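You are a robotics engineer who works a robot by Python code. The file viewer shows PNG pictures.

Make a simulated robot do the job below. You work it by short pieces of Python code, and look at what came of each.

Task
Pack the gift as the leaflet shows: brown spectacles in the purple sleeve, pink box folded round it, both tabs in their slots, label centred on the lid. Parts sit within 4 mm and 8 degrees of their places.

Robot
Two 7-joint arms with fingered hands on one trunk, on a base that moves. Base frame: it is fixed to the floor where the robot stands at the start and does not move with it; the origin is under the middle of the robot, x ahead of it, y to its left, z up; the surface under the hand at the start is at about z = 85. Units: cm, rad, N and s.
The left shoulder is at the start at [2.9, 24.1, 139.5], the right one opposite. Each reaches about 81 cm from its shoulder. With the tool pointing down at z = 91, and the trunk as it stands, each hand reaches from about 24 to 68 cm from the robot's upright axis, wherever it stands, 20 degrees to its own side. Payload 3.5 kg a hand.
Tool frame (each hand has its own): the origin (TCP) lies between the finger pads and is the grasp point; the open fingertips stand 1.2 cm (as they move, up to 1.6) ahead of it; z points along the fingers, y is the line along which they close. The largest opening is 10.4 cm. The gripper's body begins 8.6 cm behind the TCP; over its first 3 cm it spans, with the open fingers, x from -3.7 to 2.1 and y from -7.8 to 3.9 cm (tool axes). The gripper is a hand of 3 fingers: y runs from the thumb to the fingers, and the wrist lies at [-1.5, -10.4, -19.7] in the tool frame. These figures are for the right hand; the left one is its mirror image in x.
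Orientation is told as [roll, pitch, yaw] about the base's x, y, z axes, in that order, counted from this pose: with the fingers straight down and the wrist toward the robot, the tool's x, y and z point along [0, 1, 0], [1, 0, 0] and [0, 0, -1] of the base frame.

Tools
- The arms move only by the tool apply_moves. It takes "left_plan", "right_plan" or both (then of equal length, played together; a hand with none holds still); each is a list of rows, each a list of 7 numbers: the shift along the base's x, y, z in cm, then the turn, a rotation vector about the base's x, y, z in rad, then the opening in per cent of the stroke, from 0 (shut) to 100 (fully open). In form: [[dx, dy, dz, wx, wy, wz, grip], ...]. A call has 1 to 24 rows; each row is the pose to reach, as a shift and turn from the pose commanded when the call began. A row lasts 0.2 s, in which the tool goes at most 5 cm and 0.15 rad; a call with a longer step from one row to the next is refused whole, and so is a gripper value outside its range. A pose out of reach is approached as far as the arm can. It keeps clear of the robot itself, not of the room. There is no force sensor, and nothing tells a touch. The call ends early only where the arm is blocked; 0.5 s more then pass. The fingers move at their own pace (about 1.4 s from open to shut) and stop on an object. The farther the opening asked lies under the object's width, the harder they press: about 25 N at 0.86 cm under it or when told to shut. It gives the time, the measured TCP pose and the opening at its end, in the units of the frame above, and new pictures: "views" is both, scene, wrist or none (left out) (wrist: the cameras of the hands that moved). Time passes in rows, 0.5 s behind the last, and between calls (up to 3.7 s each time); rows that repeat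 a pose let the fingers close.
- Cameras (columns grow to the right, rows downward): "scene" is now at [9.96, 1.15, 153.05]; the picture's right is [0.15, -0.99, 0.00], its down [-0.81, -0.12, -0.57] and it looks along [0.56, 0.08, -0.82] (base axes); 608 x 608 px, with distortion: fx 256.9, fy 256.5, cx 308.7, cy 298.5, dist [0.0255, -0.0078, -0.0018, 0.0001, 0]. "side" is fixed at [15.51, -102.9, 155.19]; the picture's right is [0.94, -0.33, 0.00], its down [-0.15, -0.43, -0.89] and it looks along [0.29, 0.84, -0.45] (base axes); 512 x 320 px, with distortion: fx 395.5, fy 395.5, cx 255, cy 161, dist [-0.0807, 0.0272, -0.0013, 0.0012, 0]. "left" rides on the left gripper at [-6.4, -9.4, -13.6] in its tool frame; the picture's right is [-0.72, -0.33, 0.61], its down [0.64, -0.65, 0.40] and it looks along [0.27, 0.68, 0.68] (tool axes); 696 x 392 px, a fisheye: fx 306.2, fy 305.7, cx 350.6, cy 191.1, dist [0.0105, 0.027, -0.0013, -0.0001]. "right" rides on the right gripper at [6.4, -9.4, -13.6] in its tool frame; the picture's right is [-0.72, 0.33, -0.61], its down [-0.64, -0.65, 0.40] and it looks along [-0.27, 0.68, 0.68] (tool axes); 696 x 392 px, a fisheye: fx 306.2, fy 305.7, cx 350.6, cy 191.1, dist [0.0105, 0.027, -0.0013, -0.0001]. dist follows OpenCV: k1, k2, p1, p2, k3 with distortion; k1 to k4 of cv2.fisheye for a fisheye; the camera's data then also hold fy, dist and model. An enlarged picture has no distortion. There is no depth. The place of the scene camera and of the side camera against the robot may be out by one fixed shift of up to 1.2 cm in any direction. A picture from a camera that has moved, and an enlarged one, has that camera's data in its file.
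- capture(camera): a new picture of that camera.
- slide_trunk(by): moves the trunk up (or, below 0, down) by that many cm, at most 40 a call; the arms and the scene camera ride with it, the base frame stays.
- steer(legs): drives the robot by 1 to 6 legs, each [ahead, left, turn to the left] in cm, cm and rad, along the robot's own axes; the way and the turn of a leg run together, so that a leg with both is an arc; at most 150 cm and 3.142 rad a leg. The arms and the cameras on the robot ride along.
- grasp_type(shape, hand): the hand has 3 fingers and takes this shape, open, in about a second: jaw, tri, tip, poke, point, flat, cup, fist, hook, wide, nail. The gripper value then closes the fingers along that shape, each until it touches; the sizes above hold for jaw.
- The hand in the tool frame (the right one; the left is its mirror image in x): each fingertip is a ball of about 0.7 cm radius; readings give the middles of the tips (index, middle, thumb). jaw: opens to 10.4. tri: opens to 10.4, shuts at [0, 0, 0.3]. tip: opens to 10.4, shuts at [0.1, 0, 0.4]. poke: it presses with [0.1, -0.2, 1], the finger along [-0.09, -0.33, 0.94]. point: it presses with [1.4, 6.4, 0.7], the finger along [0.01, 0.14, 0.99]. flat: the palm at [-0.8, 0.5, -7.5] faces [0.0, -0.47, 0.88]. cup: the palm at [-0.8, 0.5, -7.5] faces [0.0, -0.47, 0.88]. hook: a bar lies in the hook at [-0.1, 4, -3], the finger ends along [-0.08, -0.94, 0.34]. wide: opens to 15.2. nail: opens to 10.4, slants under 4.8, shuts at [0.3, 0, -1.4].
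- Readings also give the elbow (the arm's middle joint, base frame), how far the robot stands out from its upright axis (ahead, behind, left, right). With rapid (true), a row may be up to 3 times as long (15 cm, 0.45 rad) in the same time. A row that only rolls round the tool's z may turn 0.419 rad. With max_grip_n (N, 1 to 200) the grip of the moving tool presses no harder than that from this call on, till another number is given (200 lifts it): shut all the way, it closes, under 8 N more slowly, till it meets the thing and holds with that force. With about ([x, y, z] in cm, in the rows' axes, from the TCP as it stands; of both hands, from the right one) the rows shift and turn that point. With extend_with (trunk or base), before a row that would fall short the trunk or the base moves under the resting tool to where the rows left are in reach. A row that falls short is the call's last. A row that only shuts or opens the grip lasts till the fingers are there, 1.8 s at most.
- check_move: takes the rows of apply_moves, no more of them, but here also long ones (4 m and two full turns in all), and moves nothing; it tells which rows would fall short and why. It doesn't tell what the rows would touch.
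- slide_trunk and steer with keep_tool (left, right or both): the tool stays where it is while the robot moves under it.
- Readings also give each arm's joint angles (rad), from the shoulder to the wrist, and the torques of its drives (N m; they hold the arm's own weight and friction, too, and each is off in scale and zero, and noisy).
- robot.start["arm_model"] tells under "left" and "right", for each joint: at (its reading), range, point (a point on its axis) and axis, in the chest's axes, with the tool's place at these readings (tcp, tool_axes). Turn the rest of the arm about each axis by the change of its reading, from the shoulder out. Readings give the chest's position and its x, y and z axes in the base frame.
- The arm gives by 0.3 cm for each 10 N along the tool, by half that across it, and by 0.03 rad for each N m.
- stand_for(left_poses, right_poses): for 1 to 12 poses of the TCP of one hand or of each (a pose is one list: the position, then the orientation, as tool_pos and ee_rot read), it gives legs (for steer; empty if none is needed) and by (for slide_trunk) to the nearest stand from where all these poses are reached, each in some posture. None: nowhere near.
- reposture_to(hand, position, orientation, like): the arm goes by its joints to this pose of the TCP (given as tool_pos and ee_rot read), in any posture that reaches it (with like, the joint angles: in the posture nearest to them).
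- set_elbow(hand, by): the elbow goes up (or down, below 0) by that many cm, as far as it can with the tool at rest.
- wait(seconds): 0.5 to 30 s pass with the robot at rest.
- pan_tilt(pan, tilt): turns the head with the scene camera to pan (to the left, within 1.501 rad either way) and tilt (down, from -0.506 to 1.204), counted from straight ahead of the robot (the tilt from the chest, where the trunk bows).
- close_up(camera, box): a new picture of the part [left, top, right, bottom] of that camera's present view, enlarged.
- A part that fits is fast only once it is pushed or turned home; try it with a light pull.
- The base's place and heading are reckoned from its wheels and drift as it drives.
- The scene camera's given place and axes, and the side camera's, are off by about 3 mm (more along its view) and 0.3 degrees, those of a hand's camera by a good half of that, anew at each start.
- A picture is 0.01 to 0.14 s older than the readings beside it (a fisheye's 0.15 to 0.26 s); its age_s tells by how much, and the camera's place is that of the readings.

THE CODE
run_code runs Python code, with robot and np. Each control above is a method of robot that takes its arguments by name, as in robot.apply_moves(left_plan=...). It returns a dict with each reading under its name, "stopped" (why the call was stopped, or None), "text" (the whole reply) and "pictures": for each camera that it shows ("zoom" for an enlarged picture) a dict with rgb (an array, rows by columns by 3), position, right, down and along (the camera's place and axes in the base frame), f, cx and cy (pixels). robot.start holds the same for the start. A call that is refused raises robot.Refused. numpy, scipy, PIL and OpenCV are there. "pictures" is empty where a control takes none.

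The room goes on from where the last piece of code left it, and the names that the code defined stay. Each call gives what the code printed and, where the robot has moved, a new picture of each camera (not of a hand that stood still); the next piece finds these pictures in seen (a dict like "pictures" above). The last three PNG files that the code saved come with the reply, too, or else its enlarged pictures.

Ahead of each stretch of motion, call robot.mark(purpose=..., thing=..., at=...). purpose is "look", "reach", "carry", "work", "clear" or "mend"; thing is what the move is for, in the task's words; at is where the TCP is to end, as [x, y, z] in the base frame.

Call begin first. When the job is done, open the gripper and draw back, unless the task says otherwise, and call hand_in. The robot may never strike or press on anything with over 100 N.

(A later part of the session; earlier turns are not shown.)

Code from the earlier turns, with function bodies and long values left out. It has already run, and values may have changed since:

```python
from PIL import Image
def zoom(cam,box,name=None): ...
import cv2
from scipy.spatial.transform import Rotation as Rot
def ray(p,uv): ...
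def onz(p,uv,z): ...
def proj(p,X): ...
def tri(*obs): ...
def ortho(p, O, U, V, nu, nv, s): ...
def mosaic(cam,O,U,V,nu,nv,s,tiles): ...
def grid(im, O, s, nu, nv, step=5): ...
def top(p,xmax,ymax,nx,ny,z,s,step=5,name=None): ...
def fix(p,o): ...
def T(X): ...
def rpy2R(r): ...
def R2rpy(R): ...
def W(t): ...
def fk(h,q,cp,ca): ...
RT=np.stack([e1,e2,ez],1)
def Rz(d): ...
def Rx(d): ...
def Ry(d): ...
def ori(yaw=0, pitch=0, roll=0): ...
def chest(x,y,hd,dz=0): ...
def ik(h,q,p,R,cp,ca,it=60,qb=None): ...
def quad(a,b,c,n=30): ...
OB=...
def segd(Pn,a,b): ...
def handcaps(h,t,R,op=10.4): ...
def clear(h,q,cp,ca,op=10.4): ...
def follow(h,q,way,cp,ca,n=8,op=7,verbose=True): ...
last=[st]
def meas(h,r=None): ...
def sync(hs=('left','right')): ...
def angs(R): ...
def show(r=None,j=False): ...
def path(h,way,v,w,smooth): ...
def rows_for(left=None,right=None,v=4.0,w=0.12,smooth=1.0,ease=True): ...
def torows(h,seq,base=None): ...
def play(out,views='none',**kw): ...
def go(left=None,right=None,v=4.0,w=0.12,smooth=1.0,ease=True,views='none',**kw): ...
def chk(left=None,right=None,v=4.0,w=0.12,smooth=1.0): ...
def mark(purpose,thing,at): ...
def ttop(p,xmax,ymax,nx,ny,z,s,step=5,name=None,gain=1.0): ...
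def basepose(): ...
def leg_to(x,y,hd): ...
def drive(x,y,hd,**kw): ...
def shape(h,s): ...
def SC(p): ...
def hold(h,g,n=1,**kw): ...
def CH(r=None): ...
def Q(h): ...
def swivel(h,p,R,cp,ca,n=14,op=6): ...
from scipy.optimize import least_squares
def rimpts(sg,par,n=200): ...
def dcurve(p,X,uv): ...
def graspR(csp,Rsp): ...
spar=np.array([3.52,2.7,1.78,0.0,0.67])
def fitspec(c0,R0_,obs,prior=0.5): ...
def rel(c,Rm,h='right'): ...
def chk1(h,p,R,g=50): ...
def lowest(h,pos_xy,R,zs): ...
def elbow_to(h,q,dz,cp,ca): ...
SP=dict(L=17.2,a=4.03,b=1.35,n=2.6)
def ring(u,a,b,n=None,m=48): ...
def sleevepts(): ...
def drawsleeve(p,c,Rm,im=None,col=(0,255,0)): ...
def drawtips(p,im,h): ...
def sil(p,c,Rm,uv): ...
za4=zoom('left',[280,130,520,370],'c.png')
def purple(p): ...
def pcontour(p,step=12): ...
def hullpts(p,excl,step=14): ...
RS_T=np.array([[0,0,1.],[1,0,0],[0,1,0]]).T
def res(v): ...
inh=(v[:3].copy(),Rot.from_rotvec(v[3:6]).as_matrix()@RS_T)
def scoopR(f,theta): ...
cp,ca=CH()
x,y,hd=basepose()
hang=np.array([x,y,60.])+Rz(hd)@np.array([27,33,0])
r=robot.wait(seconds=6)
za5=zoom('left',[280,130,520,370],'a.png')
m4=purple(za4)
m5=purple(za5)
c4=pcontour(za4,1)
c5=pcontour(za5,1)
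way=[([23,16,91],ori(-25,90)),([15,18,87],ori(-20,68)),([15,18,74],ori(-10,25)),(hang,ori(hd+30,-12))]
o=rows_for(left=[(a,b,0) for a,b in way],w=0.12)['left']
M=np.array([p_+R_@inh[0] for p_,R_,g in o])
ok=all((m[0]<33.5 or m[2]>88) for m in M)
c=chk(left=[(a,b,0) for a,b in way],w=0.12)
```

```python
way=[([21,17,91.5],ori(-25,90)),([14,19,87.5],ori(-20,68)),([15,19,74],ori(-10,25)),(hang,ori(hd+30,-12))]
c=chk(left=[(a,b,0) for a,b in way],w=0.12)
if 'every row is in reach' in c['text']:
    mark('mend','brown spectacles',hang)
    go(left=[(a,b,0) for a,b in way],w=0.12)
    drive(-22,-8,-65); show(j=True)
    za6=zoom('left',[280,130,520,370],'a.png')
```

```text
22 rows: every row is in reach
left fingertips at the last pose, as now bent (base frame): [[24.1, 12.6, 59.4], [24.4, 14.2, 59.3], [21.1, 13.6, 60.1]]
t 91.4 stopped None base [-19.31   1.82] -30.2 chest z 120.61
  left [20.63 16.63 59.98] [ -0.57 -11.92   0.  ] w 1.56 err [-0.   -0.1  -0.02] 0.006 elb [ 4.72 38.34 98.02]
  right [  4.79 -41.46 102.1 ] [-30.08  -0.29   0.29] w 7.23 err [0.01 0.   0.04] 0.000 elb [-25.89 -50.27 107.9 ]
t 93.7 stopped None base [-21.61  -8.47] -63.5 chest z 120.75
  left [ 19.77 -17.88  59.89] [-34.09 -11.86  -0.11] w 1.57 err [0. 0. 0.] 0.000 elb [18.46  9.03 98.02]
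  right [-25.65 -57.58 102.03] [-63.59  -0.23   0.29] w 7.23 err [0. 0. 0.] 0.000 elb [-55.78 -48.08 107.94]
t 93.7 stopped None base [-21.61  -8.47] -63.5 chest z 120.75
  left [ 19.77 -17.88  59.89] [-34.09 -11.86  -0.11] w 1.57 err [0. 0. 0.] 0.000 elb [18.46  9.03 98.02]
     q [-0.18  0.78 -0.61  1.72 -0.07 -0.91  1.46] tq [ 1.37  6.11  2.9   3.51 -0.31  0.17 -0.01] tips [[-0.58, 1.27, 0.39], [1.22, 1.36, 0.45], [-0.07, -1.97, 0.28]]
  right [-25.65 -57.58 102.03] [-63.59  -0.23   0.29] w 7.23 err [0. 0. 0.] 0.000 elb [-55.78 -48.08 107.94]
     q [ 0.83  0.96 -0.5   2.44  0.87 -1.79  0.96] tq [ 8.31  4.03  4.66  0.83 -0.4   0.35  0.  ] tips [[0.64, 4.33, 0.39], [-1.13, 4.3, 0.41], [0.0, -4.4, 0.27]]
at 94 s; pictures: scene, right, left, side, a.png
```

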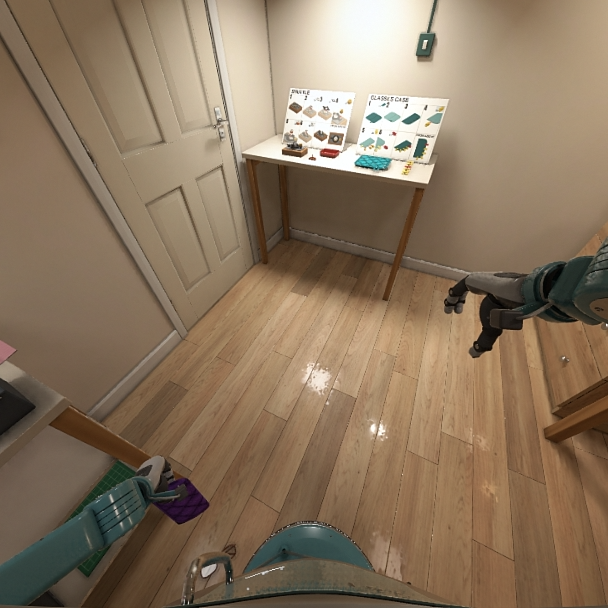

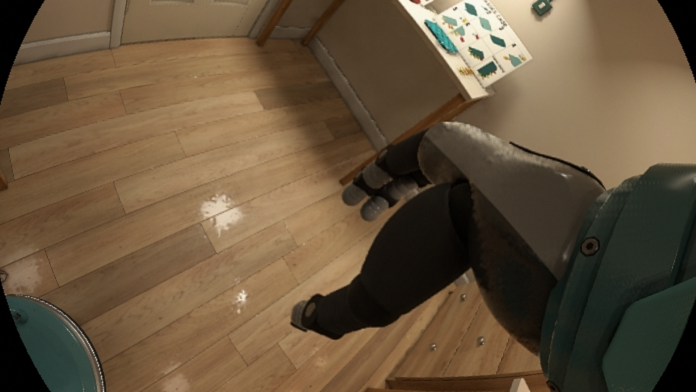

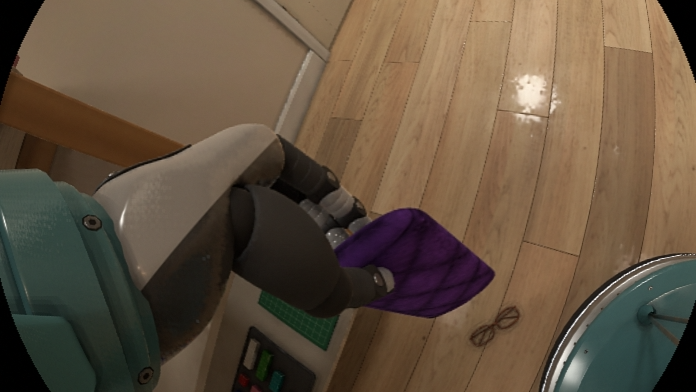

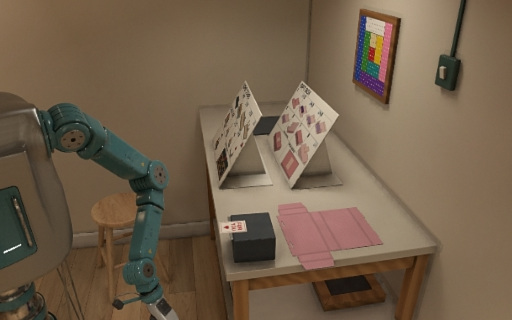

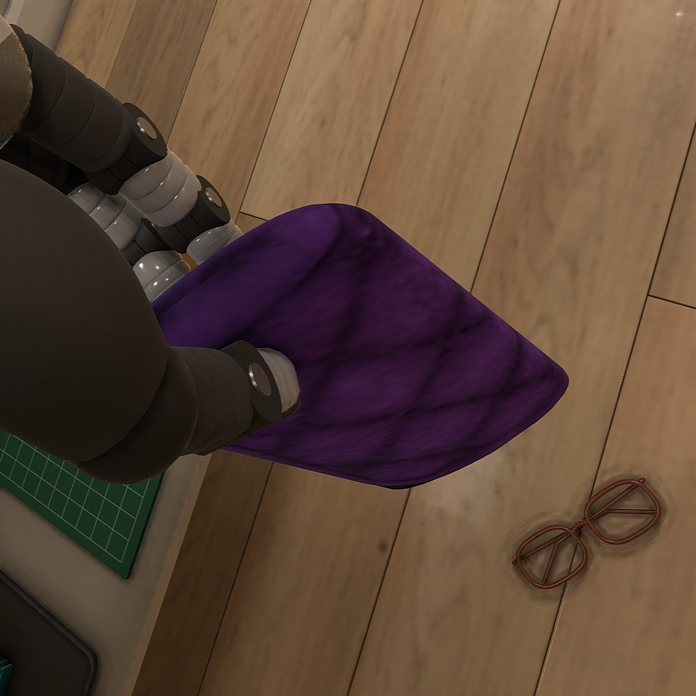

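```python
def toolcam(p,h='left',r=None):
    # the same picture, with the camera told in the tool frame (as if tool frame = table frame)
    pp,RR=meas(h,r); q=dict(p)
    q['position']=RT@(RR.T@(T(p['position'])-pp))
    for k in('right','down','along'): q[k]=RT@(RR.T@T(p[k]))
    return q
tc=toolcam(za6)
def fitin(rgb,inh0,pr=1.0,excl=((0,300,310,455),(0,0,170,330))):
    p=dict(tc); p['rgb']=rgb; c=hullpts(p,excl,8)
    def res(v): return np.r_[sil(p,inh0[0]+v[:3],Rot.from_rotvec(v[3:]).as_matrix()@inh0[1],c),pr*20*((inh0[0]+v[:3]+Rot.from_rotvec(v[3:]).as_matrix()@inh0[1]@[-15.7,0,0])[1]+0.3),v[3:]*5]
    s=least_squares(res,np.zeros(6)+1e-3,loss='soft_l1',x_scale=[1,1,1,.05,.05,.05]); v=s.x
    o=(inh0[0]+v[:3],Rot.from_rotvec(v[3:]).as_matrix()@inh0[1])
    print('mouth',o[0],'closed end',o[0]+o[1]@[-SP['L'],0,0],'rot',np.degrees(Rot.from_matrix(o[1]@RS_T.T).as_rotvec()),'res %.2f'%np.abs(s.fun).mean()); return o
for z_ in (za4,za5,za6): o=fitin(z_['rgb'],inh)
Image.fromarray(np.stack([cv2.cvtColor(z_['rgb'],cv2.COLOR_RGB2GRAY)*0+np.clip(z_['rgb'][...,2]*3.0,0,255).astype(np.uint8) for z_ in (za4,za6,za6)],-1)).save('a.png')
```

```text
mouth [ 0.51 -0.16 15.71] closed end [-0.05 -0.25 -1.83] rot [-0.26  1.85  0.88] res 0.48
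mouth [ 0.38 -0.23 15.73] closed end [-0.03 -0.24 -1.81] rot [-0.01  1.36  1.33] res 0.45
mouth [ 0.07 -0.29 15.77] closed end [-0.01 -0.33 -1.78] rot [-0.12  0.27  3.4 ] res 0.38
at 94 s; pictures: a.png
```

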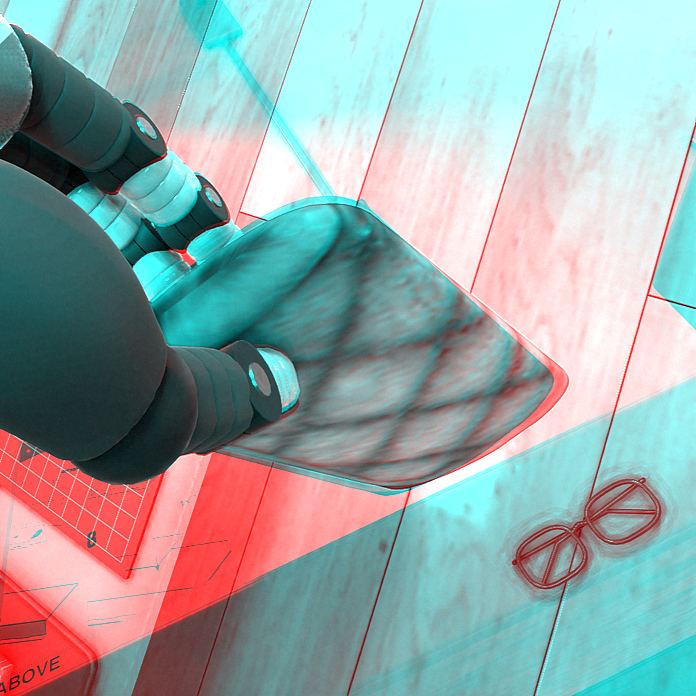

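```python
inh=o
mark('mend','brown spectacles',[19.8,-17.9,30])
r=robot.slide_trunk(by=-30); last[0]=r; sync(); show(j=True); print(r['text'])
r=robot.pan_tilt(pan=1.2,tilt=1.1); last[0]=r
cp,ca=CH(); print(cp,ca,fk('left',Q('left'),cp,ca)[2])
```

```text
t 97.9 stopped None base [-21.63  -8.49] -63.6 chest z 90.75
  left [ 19.56 -17.89  29.95] [-34.14 -12.03  -0.17] w 1.56 err [0. 0. 0.] 0.000 elb [ 8.82  7.29 68.93]
     q [-0.37  0.37 -0.05  1.87 -0.2  -0.69  1.  ] tq [-3.45  2.47  1.98  3.79 -0.14  0.39 -0.02] tips [[-0.58, 1.27, 0.39], [1.15, 1.38, 0.42], [-0.07, -1.97, 0.28]]
  right [-24.29 -60.27  62.05] [-63.59 -17.7    0.4 ] w 7.23 err [0. 0. 0.] 0.000 elb [-53.18 -54.14  73.49]
     q [ 0.83  0.97 -0.44  2.51  0.88 -1.82  0.99] tq [ 5.5   5.21  3.82  1.87 -0.23  0.27 -0.01] tips [[0.64, 4.33, 0.39], [-1.13, 4.3, 0.41], [0.0, -4.4, 0.27]]
t: 97.9
left_tool_pos: [16.52, -20.73, 29.95]
left_ee_rot: [-0.003, 0.21, -0.753]
left_gripper_width: 1.56
left_shape: jaw
left_fingertips: [[-0.58, 1.27, 0.39], [1.15, 1.38, 0.42], [-0.07, -1.97, 0.28]]
left_joint angles: [-0.367, 0.367, -0.047, 1.869, -0.199, -0.689, 0.997]
left_joint torques: [-3.45, 2.47, 1.98, 3.79, -0.14, 0.39, -0.02]
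left_elbow: [9.85, 5.82, 68.93]
right_tool_pos: [-33.42, -55.73, 62.05]
right_ee_rot: [0.007, 0.309, -1.267]
right_gripper_width: 7.23
right_shape: jaw
right_fingertips: [[0.64, 4.33, 0.39], [-1.13, 4.3, 0.41], [0.0, -4.4, 0.27]]
right_joint angles: [0.829, 0.967, -0.442, 2.512, 0.881, -1.82, 0.993]
right_joint torques: [5.5, 5.21, 3.82, 1.87, -0.23, 0.27, -0.01]
right_elbow: [-60.99, -45.15, 73.49]
trunk travel left (down, up): [0.0, 75.4]
robot x, y, heading: [-22.69, -5.0, -1.267]
stands out: [53.3, 24.0, 40.9, 55.4]
chest position: [-18.05, -21.24, 90.75]
chest axes: [[0.2612, -0.8422, -0.4717], [0.9551, 0.2962, 0.0001], [0.1397, -0.4506, 0.8817]]
head pan, tilt: [0.0, 0.801]
the right hand was carried 3.1 cm aside
[-14.49 -23.81  90.74] [[ 0.39 -0.79 -0.47]
 [ 0.9   0.44  0.  ]
 [ 0.21 -0.42  0.88]] [[  1.85 -17.72  89.8 ]
 [  7.86 -14.76  89.8 ]
 [  7.95  -7.6   84.26]
 [  8.86   7.39  69.15]
 [ 11.16   1.92  61.9 ]
 [ 15.52 -13.25  51.45]
 [ 17.45 -14.56  46.47]]
at 100 s; pictures: scene, right, left, side
```

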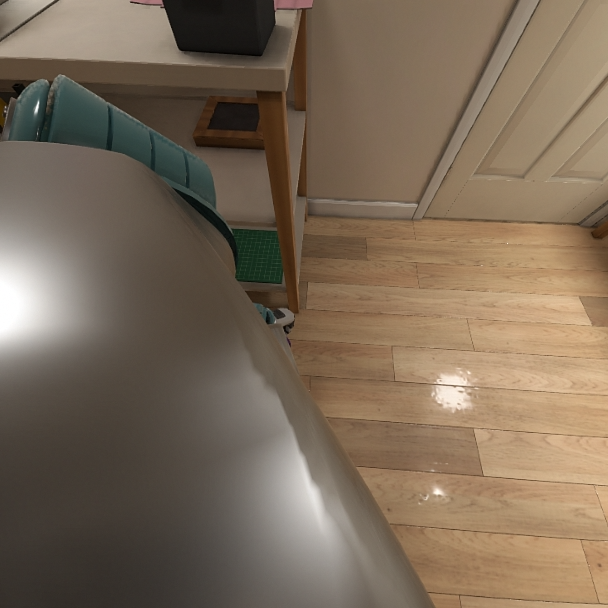

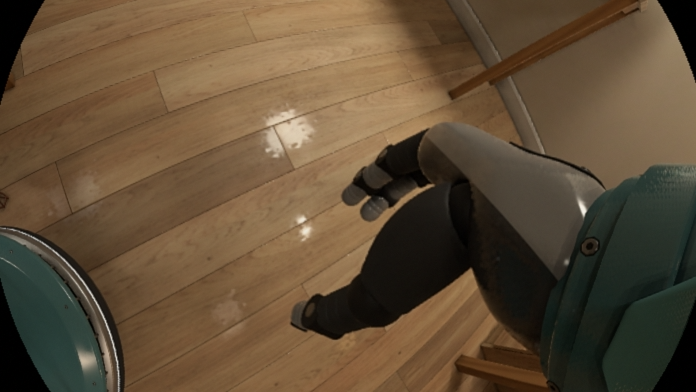

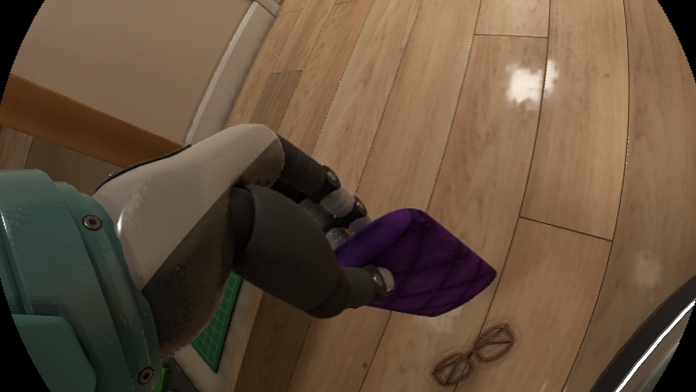

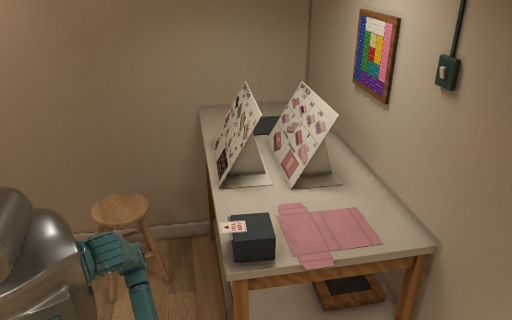

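```python
from scipy.optimize import minimize
from scipy.ndimage import map_coordinates
def poly(P_,step=0.2):
    P_=np.array(P_,float); return np.vstack([np.linspace(a,b,max(2,int(np.linalg.norm(b-a)/step)+1)) for a,b in zip(P_[:-1],P_[1:])])
def rs(c,n=60):
    s_=np.r_[0,np.cumsum(np.linalg.norm(np.diff(c,axis=0),axis=1))]; u=np.linspace(0,s_[-1],n); return np.stack([np.interp(u,s_,c[:,k]) for k in range(3)],1)
WIRE=[rs(rimpts(1,spar)),rs(rimpts(-1,spar)),poly([(6.2,.96,0),(6.45,1,.1),(6.4,1.02,.89),(-2.55,.5,1.0),(-5.44,-1.3,1.02)]),poly([(-6.2,.96,0),(-6.45,1,.1),(-6.43,1.01,.44),(2.55,.5,.52),(5.44,-1.3,.55)]),poly([(-.85,1,0),(0,1.25,-.1),(.85,1,0)])]
WP=np.vstack(WIRE)
def drawspec(p,c,Rm,im=None,col=(0,255,0)):
    im=p['rgb'].copy() if im is None else im
    for w_ in WIRE: cv2.polylines(im,[(proj(p,W(w_@Rm.T+c))*16).astype(np.int32)],False,col,1,cv2.LINE_AA,4)
    return im
def redmap(p):
    a=p['rgb'].astype(np.float32)+4; m=np.clip((a[...,0]/a[...,1]-1.45)/0.5,0,1)*(a[...,2]<a[...,1]*1.1); return m.astype(np.float32)
FLIP=np.diag([1.,-1,-1])
def fitwire(ps,c0,R0_,dof=(0,1,5),sig=(8,4,1.5),pr=0.0):
    M=[redmap(p) for p in ps]; v=np.zeros(6); sc_=np.array([1,1,1,.15,.15,.15])
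    def pose(u):
        w=np.zeros(6); w[list(dof)]=u; w=w*sc_; return c0+w[:3],Rot.from_rotvec(w[3:]).as_matrix()@R0_
    u=np.zeros(len(dof))
    for s_ in sig:
        B=[cv2.GaussianBlur(m,(0,0),s_) for m in M]
        def f(u):
            c,Rm=pose(u); X=W(WP@Rm.T+c); return -sum(map_coordinates(b,proj(p,X)[:,::-1].T,order=1).mean() for p,b in zip(ps,B))+pr*(u@u)
        o=minimize(f,u,method='Nelder-Mead',options=dict(initial_simplex=np.vstack([u,u+np.eye(len(u))*0.06*s_]),xatol=2e-3,fatol=1e-5,maxiter=1500)); u=o.x
    c,Rm=pose(u); print('spec',c,'axis yaw %.1f elev %.1f roll %.1f'%(np.degrees(np.arctan2(Rm[1,0],Rm[0,0])),np.degrees(np.arcsin(Rm[2,0])),np.degrees(np.arcsin(Rm[2,1]))),'score %.2f'%(-o.fun/len(ps))); return c,Rm
def zoomat(cam,X,half,name=None):
    p=robot.capture(camera=cam)['pictures'][cam]; u=proj(p,W(X))[0]; H,Wd=p['rgb'].shape[:2]
    b=[max(0,u[0]-half),max(0,u[1]-half),min(Wd,u[0]+half),min(H,u[1]+half)]
    return zoom(cam,[int(round(k)) for k in b],name)
zsp=zoomat('left',[14.3,-6.5,1],55)
spc=fitwire([zsp],np.array([14.3,-6.5,1.15]),Rz(57)@FLIP,sig=(25,12,6,2))
Image.fromarray(np.hstack([drawspec(zsp,*spc),np.repeat((redmap(zsp)*255).astype(np.uint8)[...,None],3,2)])).save('a.png')
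zleg=SC(zoom('scene',[265,280,325,340],'b.png'))
```

```text
spec [13.56 -6.29  1.15] axis yaw 57.7 elev 0.0 roll 0.0 score 0.76
at 100 s; pictures: a.png, b.png
```

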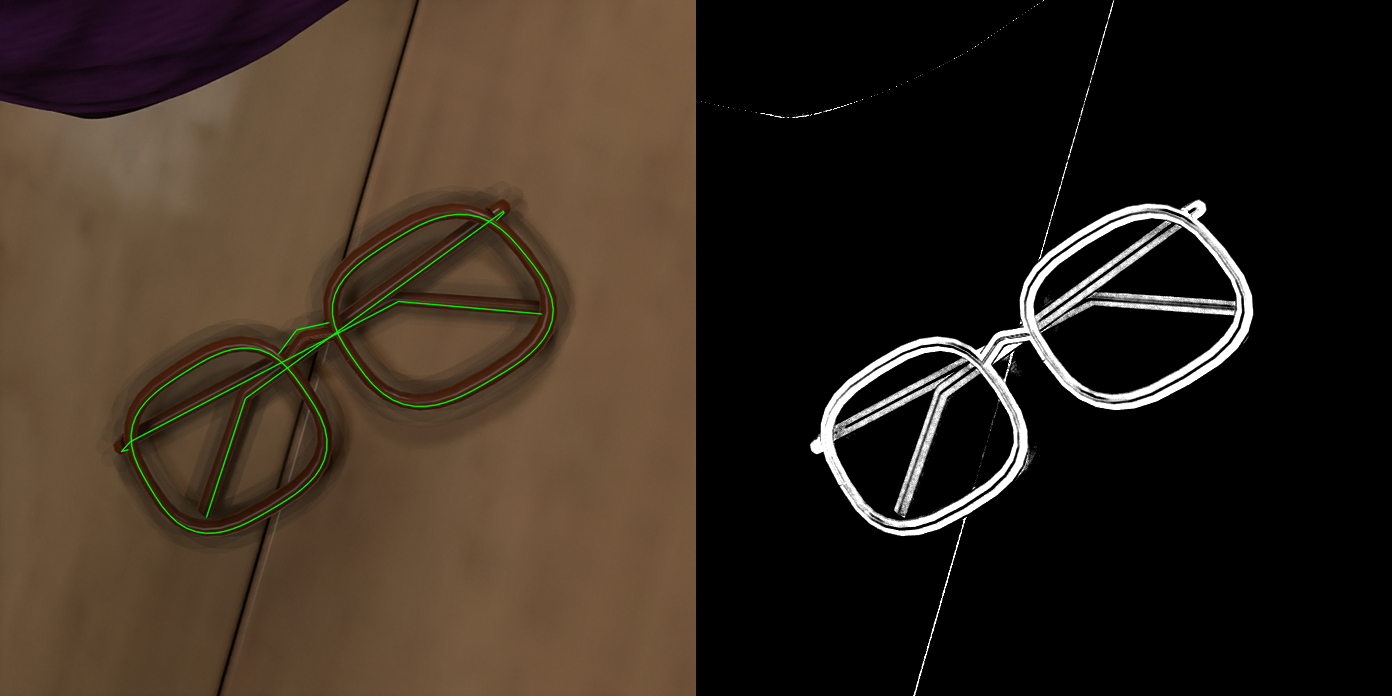

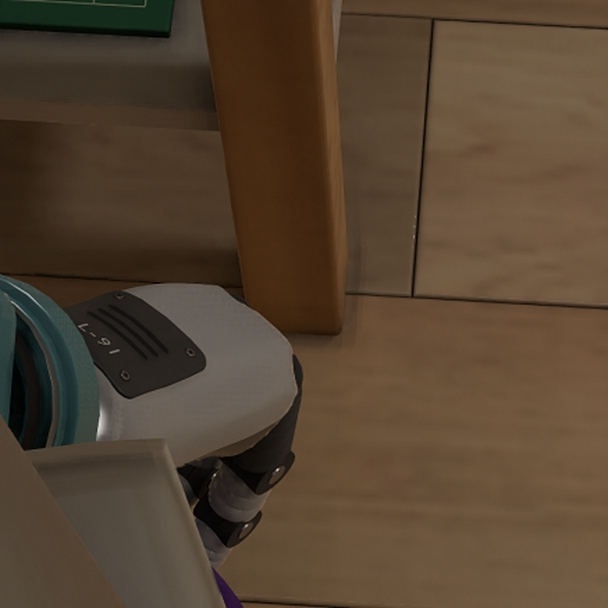

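```python
print('leg',T(onz(zleg,[(342,333),(285,333)],0)))
mark('mend','brown spectacles',[22.6,-22,30])
drive(-18.6,-12.7,-63.6)
cp,ca=CH(); print('shoulders',fk('left',Q('left'),cp,ca)[2][1],fk('right',Q('right'),cp,ca)[2][1])
def lip(side=+1):  # middle of the lip on the finger side (+1) or thumb side (-1), tool frame
    return inh[0]+inh[1]@np.array([0,0,side*SP['b']])
def sleeveR(Rwant):  # tool orientation that gives the sleeve the orientation it would have in an ideal grip at Rwant
    return Rwant@RS_T@inh[1].T
def pushpose(cxy,psi,back=0.0,left=0.0,z=0.5,pitch=-12):
    R=sleeveR(ori(psi,pitch)); d=Rz(psi)@np.array([1,0,0.]); l=Rz(psi)@np.array([0,1,0.])
    L_=np.array([cxy[0],cxy[1],z])-(2.0+back)*d+left*l
    return L_-R@lip(+1),R
p1,R1_=pushpose(spc[0],-32.3,2.0,0,3.5)
wl=[(p1+[0,0,4],R1_,0),(p1,R1_,0)]
Rv=ori(15,15,10); camT=np.array([6.4,-9.4,-13.6]); pv=np.array([4,-50,37.])-Rv@camT
wr=[([-10,-58,48],ori(-25,0,5),70),(pv,Rv,70)]
print(pv); chk(left=wl,right=wr)
follow('right',Q('right'),[(w[0],w[1]) for w in wr],cp,ca)
q=follow('left',Q('left'),[(p1,R1_),pushpose([27,-12],-21),pushpose([32,-18],-90,0,3.5)],cp,ca,op=2)
def scoop(L_,f,theta):
    R=sleeveR(scoopR(f,theta)); return np.array(L_,float)-R@lip(+1),R
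q=follow('left',q,[scoop([26,-18.3,4],40,70),scoop([26,-18.3,2],0,46),scoop([28,-18.3,0.3],0,43),scoop([31,-18.3,8],0,43),scoop([39,-18.3,1.5],0,45)],cp,ca,op=2)
# where the scene would fall in the right camera
c0=robot.capture(camera='right')['pictures']['right']; tcR=toolcam(c0,'right')
print(proj(tcR,W((np.array([[13,-6,1],[27,-18,1],[40,-18,1],[30,-18,12]])-pv)@Rv)))
```

```text
leg [[ 39.99 -20.89   0.  ]
 [ 39.77 -18.44   0.  ]]
t 100.8 stopped None base [-19.17 -13.05] -63.7 chest z 90.6
  left [ 22.75 -22.19  29.9 ] [-34.14 -12.03  -0.06] w 1.57 err [0. 0. 0.] 0.000 elb [11.92  3.03 69.09]
  right [-21.28 -64.77  62.  ] [-63.71 -17.82   0.46] w 7.23 err [0. 0. 0.] 0.000 elb [-49.97 -58.54  73.48]
shoulders [ 10.98 -19.07  89.66] [-32.17 -40.31  89.66]
[ 17.42 -50.49  25.42]
18 rows: right hand would fall short: row 16, 17, 18 (row 16: the arm is stretched; short by 0.8 cm and 0.017 rad; no clear posture reaches the last pose from here; it does with the base 14.1 cm ahead and 14.1 to the left; with extend_with the robot looks for a place from which the rows are in reach)
left fingertips at the last pose, as now bent (base frame): [[11.7, -8.6, 18.5], [12.9, -7.4, 18.5], [9.6, -6.3, 19.3]]
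right fingertips at the last pose, as now bent (base frame): [[13.6, -51.4, 26.3], [13.8, -53.0, 26.0], [5.3, -52.9, 24.0]]
   right [-10. -58.  48.] [ 0.59  0.81 -0.84  2.27  0.41 -1.03  0.44] err 0.24 elb [-48.59 -52.95  67.55] clr 62.0 ('cam', 'table')
   right [ 17.42 -50.49  25.42] [ 0.96 -0.4  -0.85  0.1   1.83 -0.64 -1.97] err 10.03 elb [-13.66 -46.73  66.54] clr 49.5 ('palm', 'table')
   left [12.27 -5.45 19.1 ] [-0.33 -0.14  0.43  1.11 -0.74  0.16  1.01] err 0.00 elb [-0.64 -2.2  67.33] clr 21.4 ('upper', 'disp')
   left [ 27.43 -12.14  16.1 ] [-0.06  0.24  0.12  0.96 -0.45 -0.15  1.3 ] err 0.00 elb [12.02 -4.21 63.27] clr 21.1 ('upper', 'table')
   left [ 35.52 -18.45  16.1 ] [ 0.49  0.5  -0.42  0.2  -0.69  0.6   0.86] err 0.10 elb [ 24.21 -15.55  62.63] clr 14.1 ('upper', 'table')
   left [ 22.49 -21.27  19.11] [ 0.94  0.79 -2.11  1.24 -0.84 -0.2   1.48] err 0.00 elb [ 32.45 -18.2   68.29] clr 4.8 ('upper', 'table')
   left [ 15.65 -18.32  13.93] [ 0.8   0.3  -2.37  0.95  0.03 -0.65  0.32] err 0.00 elb [ 20.36 -22.29  61.03] clr 5.9 ('upper', 'table')
   left [ 17.04 -18.32  11.67] [ 0.69  0.21 -2.32  0.64  0.05 -0.53  0.27] err 0.00 elb [ 16.49 -20.89  59.92] clr 17.6 ('upper', 'table')
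   left [ 20.04 -18.32  19.37] [ 0.93  0.52 -2.33  1.33 -0.   -0.84  0.23] err 0.00 elb [ 27.27 -22.02  64.28] clr 11.0 ('upper', 'table')
   left [ 28.45 -18.32  13.25] [ 0.81  0.46 -2.27  0.75 -0.11 -0.34  0.32] err 0.00 elb [ 24.3  -20.48  62.48] clr 11.1 ('upper', 'table')
[[ 28.97 133.73]
 [136.23 157.86]
 [195.94 139.52]
 [165.23  97.28]]
at 101 s; pictures: scene, right, left, side
```

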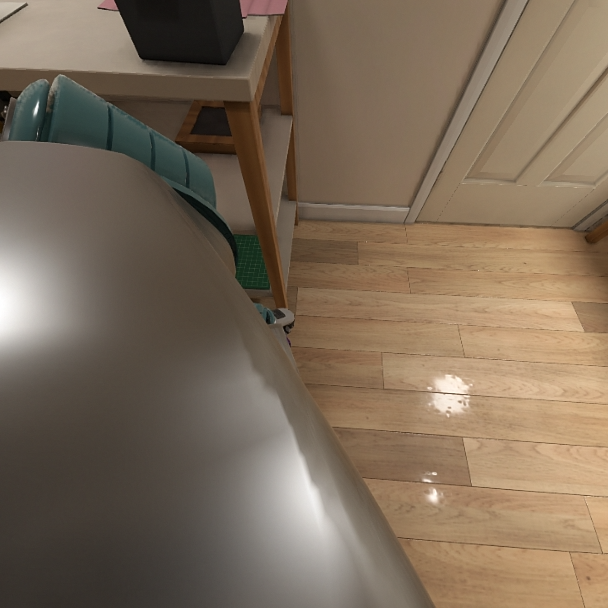

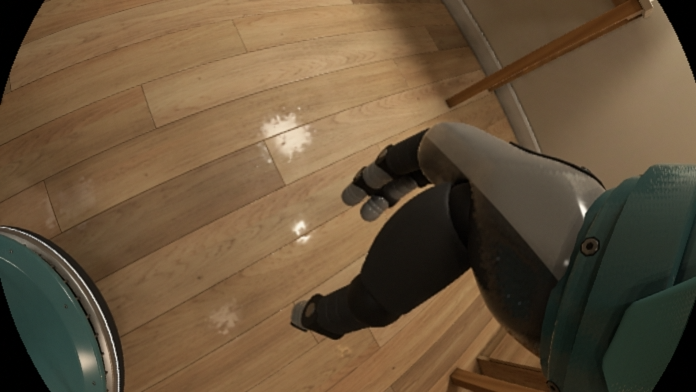

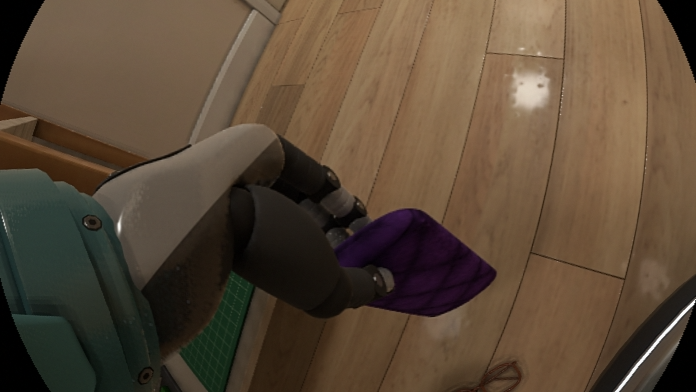

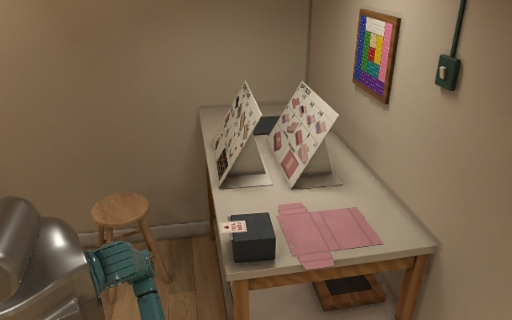

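```python
OB['leg']=np.vstack([quad([40.3,-16.8,0],[40.3,-20.8,0],[40.3,-20.8,80],60),quad([41,60,16],[41,-17,16],[41,-17,19],50)])
Rv=ori(25,18,10); pv=np.array([-6,-52,38.])-Rv@camT
wr=[([-12,-60,48],ori(-22,0,5),70),(pv,Rv,70)]
print(pv,proj(tcR,W((np.array([[13,-6,1],[27,-18,1],[40,-18,1],[30,-18,12]])-pv)@Rv)))
p1,R1_=pushpose(spc[0],-32.3,2.0,0,2.5)
wl=[(p1+[0,0,4],R1_,0),(p1,R1_,0)]
c=chk(left=wl,right=wr)
if 'every row is in reach' in c['text']:
    mark('mend','brown spectacles',p1)
    go(left=wl,right=wr); show(j=True)
    zL=zoom('left',[280,130,520,370]); inh=fitin(zL['rgb'],inh)
    zL2=zoomat('left',spc[0],70); zR2=zoomat('right',spc[0]+[0,0,4],50)
    pp,RR=meas('left'); sl=(pp+RR@inh[0],RR@inh[1])
    Image.fromarray(drawsleeve(zL2,*sl,drawspec(zL2,*spc))).save('a.png'); Image.fromarray(drawsleeve(zR2,*sl,drawspec(zR2,*spc))).save('b.png')
```

```text
[  7.83 -49.9   27.11] [[118.4  133.8 ]
 [207.84 167.64]
 [256.64 160.09]
 [241.41 120.38]]
17 rows: right hand would fall short: row 17 (row 17: the arm is stretched; short by 0.3 cm and 0.0 rad; no clear posture reaches the last pose from here; it does with the base 7.1 cm ahead and 7.1 to the left; it does with the tool turned by [-0.454, 0.244, -0.052] rad about the base axes; with extend_with the robot looks for a place from which the rows are in reach)
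left fingertips at the last pose, as now bent (base frame): [[11.7, -8.6, 17.5], [12.9, -7.4, 17.5], [9.6, -6.3, 18.3]]
right fingertips at the last pose, as now bent (base frame): [[3.9, -48.6, 28.2], [4.4, -50.2, 27.9], [-3.9, -51.5, 25.5]]
at 101 s; pictures: scene, side
```

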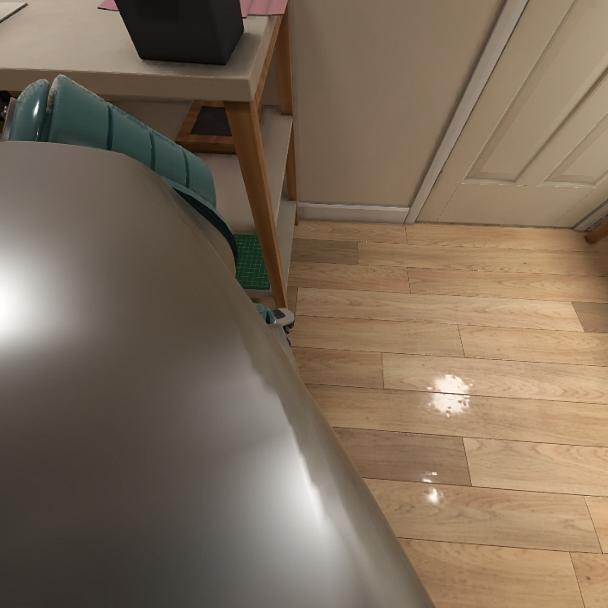

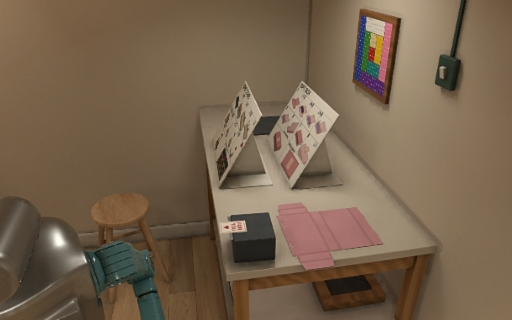

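```python
pv=np.array([-7,-50,39.])-Rv@camT
wr=[([-12,-60,48],ori(-22,0,5),70),(pv,Rv,70)]
c=chk(left=wl,right=wr)
def view(X,hl=70,hr=50,spc_=None):
    global inh,zL2,zR2,sl
    zL=zoom('left',[280,130,520,370]); inh=fitin(zL['rgb'],inh)
    zL2=zoomat('left',X,hl); zR2=zoomat('right',X,hr)
    pp,RR=meas('left'); sl=(pp+RR@inh[0],RR@inh[1]); print('lip',pp+RR@lip(1),'upper lip',pp+RR@lip(-1),'theta %.1f'%-np.degrees(np.arcsin(sl[1][2,0])))
def over():
    Image.fromarray(drawsleeve(zL2,*sl,drawspec(zL2,*spc))).save('a.png'); Image.fromarray(drawsleeve(zR2,*sl,drawspec(zR2,*spc))).save('b.png')
if 'every row is in reach' in c['text']:
    mark('mend','brown spectacles',p1)
    go(left=wl,right=wr); show(j=True)
    view(spc[0]+[0,0,2]); over()
```

```text
16 rows: every row is in reach
left fingertips at the last pose, as now bent (base frame): [[11.7, -8.6, 17.5], [12.9, -7.4, 17.5], [9.6, -6.3, 18.3]]
right fingertips at the last pose, as now bent (base frame): [[3.2, -46.5, 29.2], [3.8, -48.1, 28.9], [-4.6, -49.3, 26.5]]
t 105.6 stopped None base [-19.16 -13.07] -63.7 chest z 90.68
  left [12.33 -5.67 18.21] [-28.93 -12.03   0.74] w 1.56 err [ 0.06 -0.22  0.11] 0.006 elb [ 8.35  1.23 67.32]
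  right [  6.87 -47.82  28.09] [24.99 18.05 10.03] w 7.24 err [ 0.04  0.07 -0.02] 0.001 elb [-23.75 -51.17  62.91]
t 105.6 stopped None base [-19.16 -13.07] -63.7 chest z 90.68
  left [12.33 -5.67 18.21] [-28.93 -12.03   0.74] w 1.56 err [ 0.06 -0.22  0.11] 0.006 elb [ 8.35  1.23 67.32]
     q [-0.32  0.25 -0.28  1.04 -1.68 -0.4   2.62] tq [-7.5   1.43  0.11  0.46 -0.12 -0.42 -0.01] tips [[-0.58, 1.27, 0.39], [1.15, 1.33, 0.37], [-0.09, -2.02, 0.3]]
  right [  6.87 -47.82  28.09] [24.99 18.05 10.03] w 7.24 err [ 0.04  0.07 -0.02] 0.001 elb [-23.75 -51.17  62.91]
     q [ 0.9  -0.02 -1.11  0.62  1.85 -0.76 -1.78] tq [ 7.32 -3.12  1.43  3.61  0.45 -0.26  0.07] tips [[0.64, 4.33, 0.39], [-1.13, 4.3, 0.41], [0.0, -4.4, 0.27]]
mouth [-0.07 -0.25 15.8 ] closed end [-0.03 -0.31 -1.75] rot [-0.22 -0.14  2.87] res 0.48
lip [10.28 -4.45  2.57] upper lip [ 8.33 -3.24  3.05] theta 78.2
at 106 s; pictures: scene, right, left, side, a.png, b.png
```

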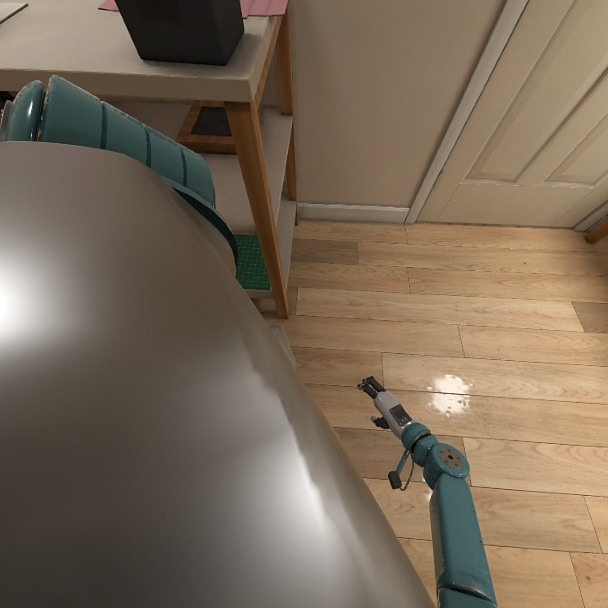

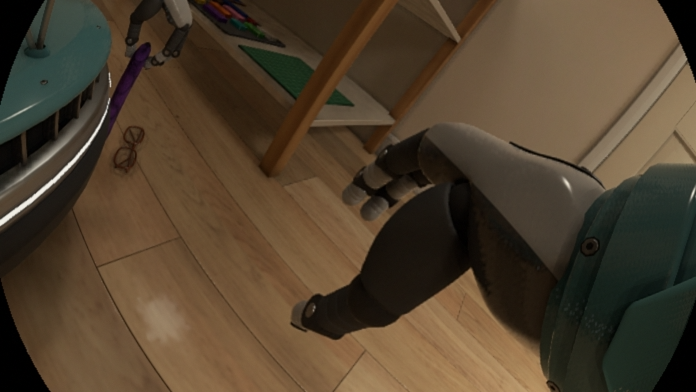

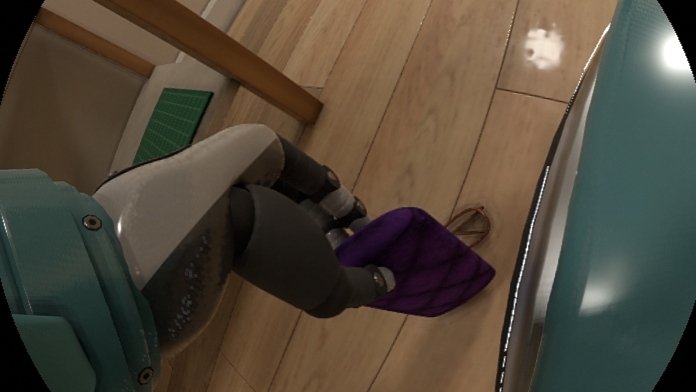

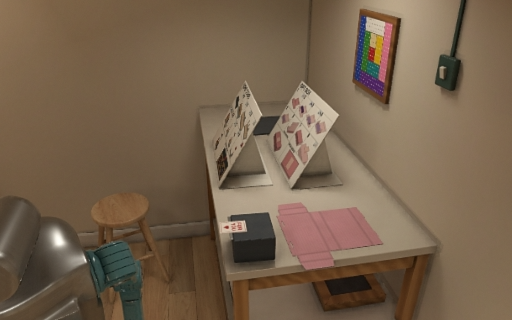

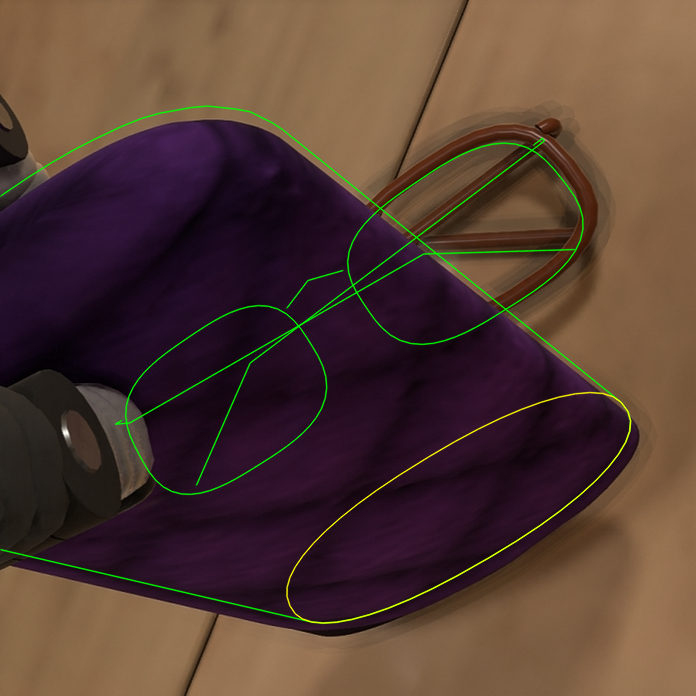

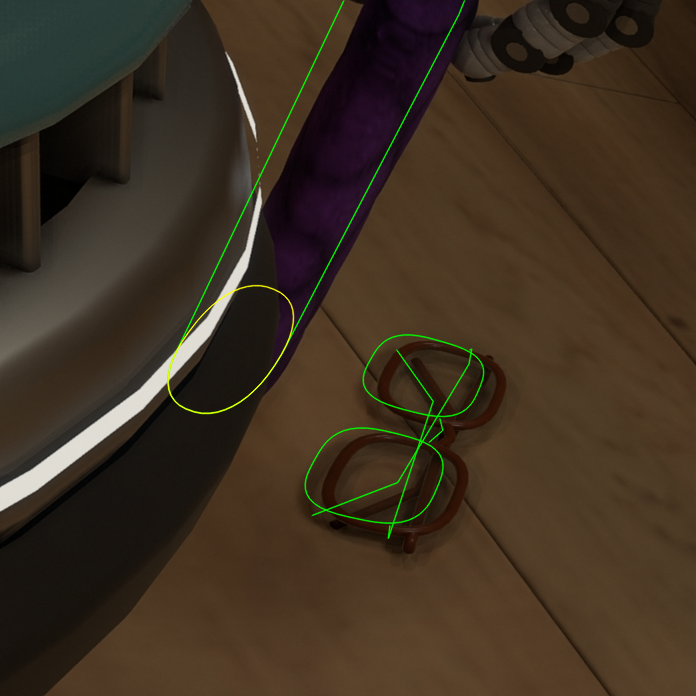

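```python
spcL=fitwire([zL2],*spc,dof=(0,1),sig=(10,5,2))
spcR=fitwire([zR2],*spc,dof=(0,1,5),sig=(15,8,4,2))
spcR6=fitwire([zR2],*spcR,dof=(0,1,3,4,5),sig=(3,1.5))
zlegL=zoom('left',[285,85,345,145]); zlegR=zoom('right',[245,140,305,200])
Image.fromarray(np.hstack([zlegL['rgb'],zlegR['rgb']])).save('a.png')
Image.fromarray(np.hstack([drawspec(zL2,*spcL),drawspec(zR2,*spcR6)])).save('b.png')
for k in range(3):
    p=robot.capture(camera='left')['pictures']['left']; t_=toolcam(p); print(T(t_['position']),T(t_['along']))
print(T(tc['position']),T(tc['along']))
```

```text
spec [13.5  -6.52  1.15] axis yaw 57.7 elev 0.0 roll 0.0 score 0.22
spec [13.98 -6.92  1.15] axis yaw 57.8 elev 0.0 roll 0.0 score 0.78
spec [13.97 -6.94  1.15] axis yaw 57.7 elev -0.2 roll -0.1 score 0.81
[ -6.28  -9.41 -13.64] [0.27 0.68 0.68]
[ -6.28  -9.41 -13.64] [0.27 0.68 0.68]
[ -6.28  -9.41 -13.64] [0.27 0.68 0.68]
[ -6.41  -9.34 -13.68] [0.27 0.68 0.68]
at 106 s; pictures: a.png, b.png
```

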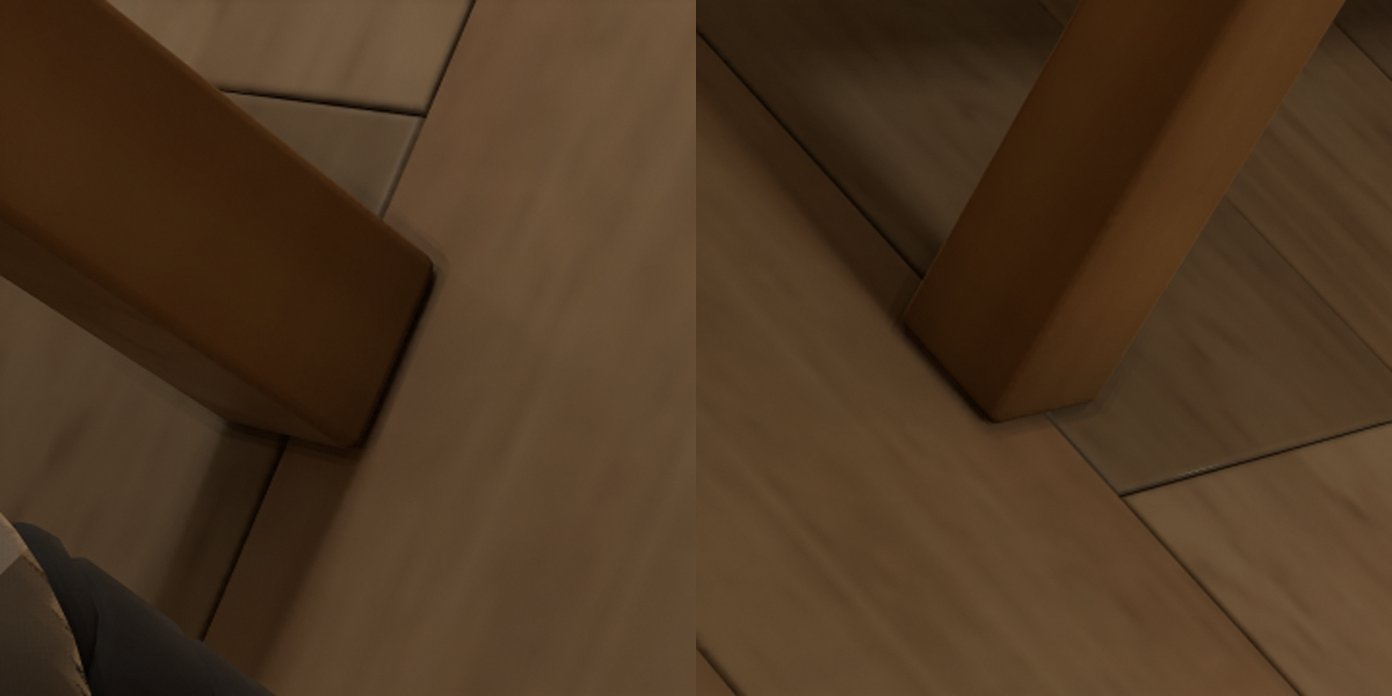

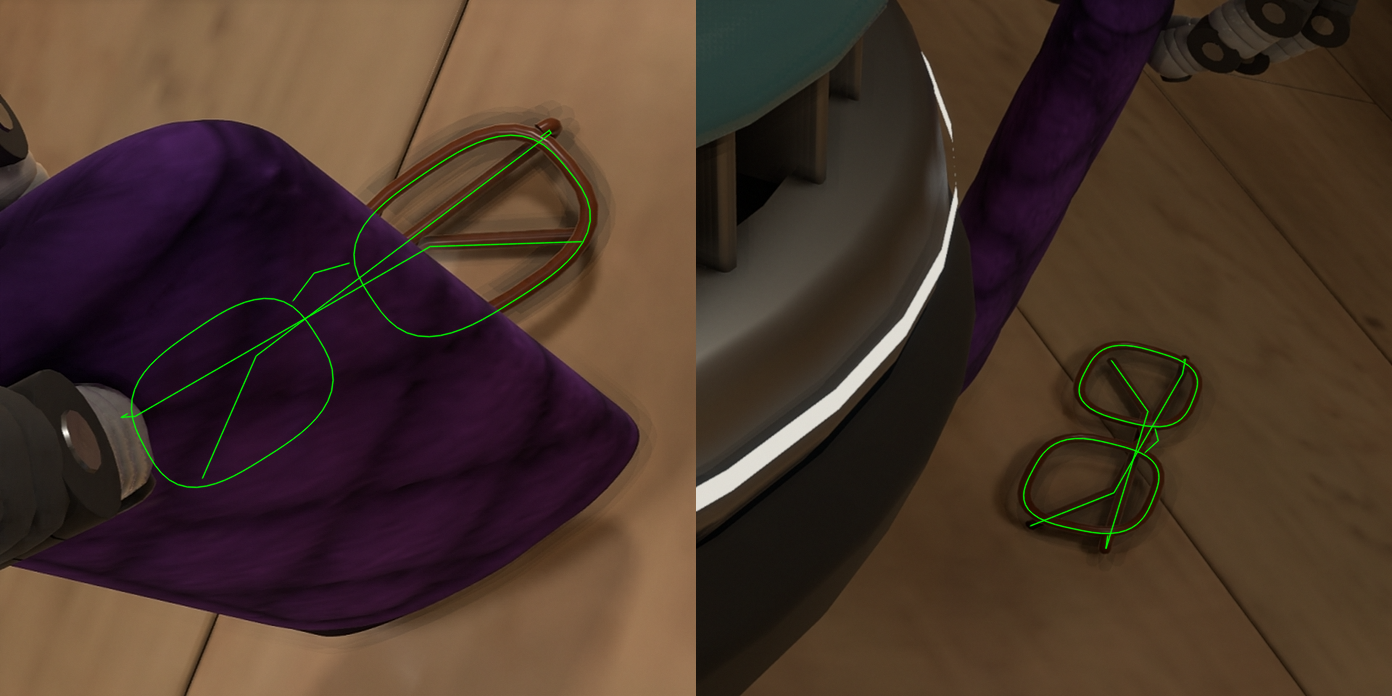

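```python
for n,a_,b_ in [('joint',(424,114),(425,494)),('legR',(435,268),(299,422)),('legL',(356,447),(207,324))]:
    X,e=tri((zlegL,a_),(zlegR,b_)); print(n,T(X),e,'L',T(onz(zlegL,a_,0)),'R',T(onz(zlegR,b_,0)))
print(tri((zL2,(551,125)),(zR2,(410,545))), T(tri((zL2,(551,125)),(zR2,(410,545)))[0]))
# fixed camera-in-tool transform, and tool pose read back from a picture
def camR(p): return np.stack([T(p['right']),T(p['down']),T(p['along'])],1)
def orthon(M): u,_,v=np.linalg.svd(M); return u@v
CT=orthon(camR(tc)+camR(t_)); CP=np.array([-6.4,-9.4,-13.6])
tc['position']=W(CP); tc['right'],tc['down'],tc['along']=W(CT[:,0]),W(CT[:,1]),W(CT[:,2])
def toolfrom(p):
    R=camR(p)@CT.T; return T(p['position'])-R@CP,R
print(toolfrom(zL2)[0],meas('left')[0])
```

```text
joint [ 42.97 -23.21  -0.25] [0.17 0.17] L [ 42.43 -23.03   0.  ] R [ 42.92 -23.3    0.  ]
legR [ 40.87 -20.22  -0.16] [0.21 0.21] L [ 40.39 -20.09   0.  ] R [ 41.   -20.24   0.  ]
legL [ 40.81 -16.49  -0.19] [0.15 0.15] L [ 40.38 -16.4    0.  ] R [ 40.8  -16.57   0.  ]
(array([  9.09, -14.34,   0.7 ]), array([0.24, 0.24])) [ 11.22 -12.74   0.7 ]
[12.36 -5.56 18.23] [12.33 -5.67 18.21]
at 106 s; pictures: none, as the robot has not moved
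```

```python
offR=W(np.array([-0.48,0.25,0.0]))
def view(X,hl=70,hr=50):
    global inh,zL2,zR2,sl
    zL=zoom('left',[280,130,520,370]); inh=fitin(zL['rgb'],inh)
    zL2=zoomat('left',X,hl); zR2=fix(zoomat('right',X,hr),offR)
    pp,RR=toolfrom(zL2); sl=(pp+RR@inh[0],RR@inh[1]); print('lip',pp+RR@lip(1),'upper lip',pp+RR@lip(-1),'theta %.1f'%-np.degrees(np.arcsin(sl[1][2,0])),'f %.1f roll %.1f'%(np.degrees(np.arctan2(sl[1][1,0],sl[1][0,0])),np.degrees(np.arcsin(sl[1][2,1]))))
def arcpath(c,psi,segs,ds=0.8):
    c=np.array(c[:2],float); out=[]
    for L_,dpsi,left in segs:
        n=max(1,int(round(L_/ds)))
        for k in range(n):
            psi+=dpsi/n/2; c=c+L_/n*np.array([np.cos(np.radians(psi)),np.sin(np.radians(psi))]); psi+=dpsi/n/2; out.append((c.copy(),psi,left))
    return out
spc=(np.array([13.5,-6.55,1.15]),spcR[1]); ZL=0.55
seq=[pushpose(spc[0],-32.3,b,-0.3,z)+(0,) for b,z in((1.9,1.8),(1.6,1.0),(1.0,ZL),(0.3,ZL))]
ap=arcpath(spc[0],-32.3,[(4,11,-0.4),(3,0,0)])
seq+=[pushpose(c_,ps_,0,l_,ZL)+(0,) for c_,ps_,l_ in ap]
c=robot.check_move(left_plan=torows('left',seq)); print(c['text'],ap[-1])
if 'every row is in reach' in c['text']:
    mark('mend','brown spectacles',seq[-1][0])
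    play({'left':seq}); show(j=True)
    cc=np.r_[ap[-1][0],1.15]; view(cc+[0,0,1.5])
    spc=fitwire([zR2],cc,Rz(90+ap[-1][1])@FLIP,sig=(25,12,6,2)); over()
```

```text
every row is in reach
left fingertips at the last pose, as now bent (base frame): [[19.2, -13.8, 15.6], [20.2, -12.3, 15.6], [16.7, -12.0, 16.4]] (array([19.86, -9.44]), -21.299999999999983, 0)
t 108.6 stopped None base [-19.16 -13.07] -63.7 chest z 90.7
  left [20.2  -9.86 16.38] [-18.56 -12.09   0.86] w 1.57 err [-0.08 -0.31  0.2 ] 0.005 elb [10.76 -1.63 65.1 ]
     q [-0.17  0.26 -0.13  1.   -1.23 -0.28  2.25] tq [-4.8   3.14  0.87  1.06 -0.06 -0.15 -0.03] tips [[-0.78, 1.06, 0.41], [1.11, 1.45, 0.41], [-0.09, -1.91, 0.27]]
  right [  6.87 -47.83  28.09] [24.99 18.05 10.03] w 7.24 err [ 0.04  0.06 -0.02] 0.001 elb [-23.8  -50.8   62.68]
     q [ 0.9  -0.02 -1.11  0.61  1.85 -0.76 -1.78] tq [ 7.46 -3.52  1.47  3.46  0.46 -0.31  0.02] tips [[0.64, 4.33, 0.39], [-1.13, 4.3, 0.41], [0.0, -4.4, 0.27]]
mouth [-0.79 -0.63 15.87] closed end [-0.05 -0.41 -1.65] rot [ 0.56 -2.47  7.84] res 0.54
lip [17.45 -9.58  0.7 ] upper lip [15.4  -8.55  1.2 ] theta 77.1 f 169.6 roll -3.5
spec [19.27 -9.81  1.15] axis yaw 64.1 elev 0.0 roll 0.0 score 0.69
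at 109 s; pictures: scene, left, side, a.png, b.png
```

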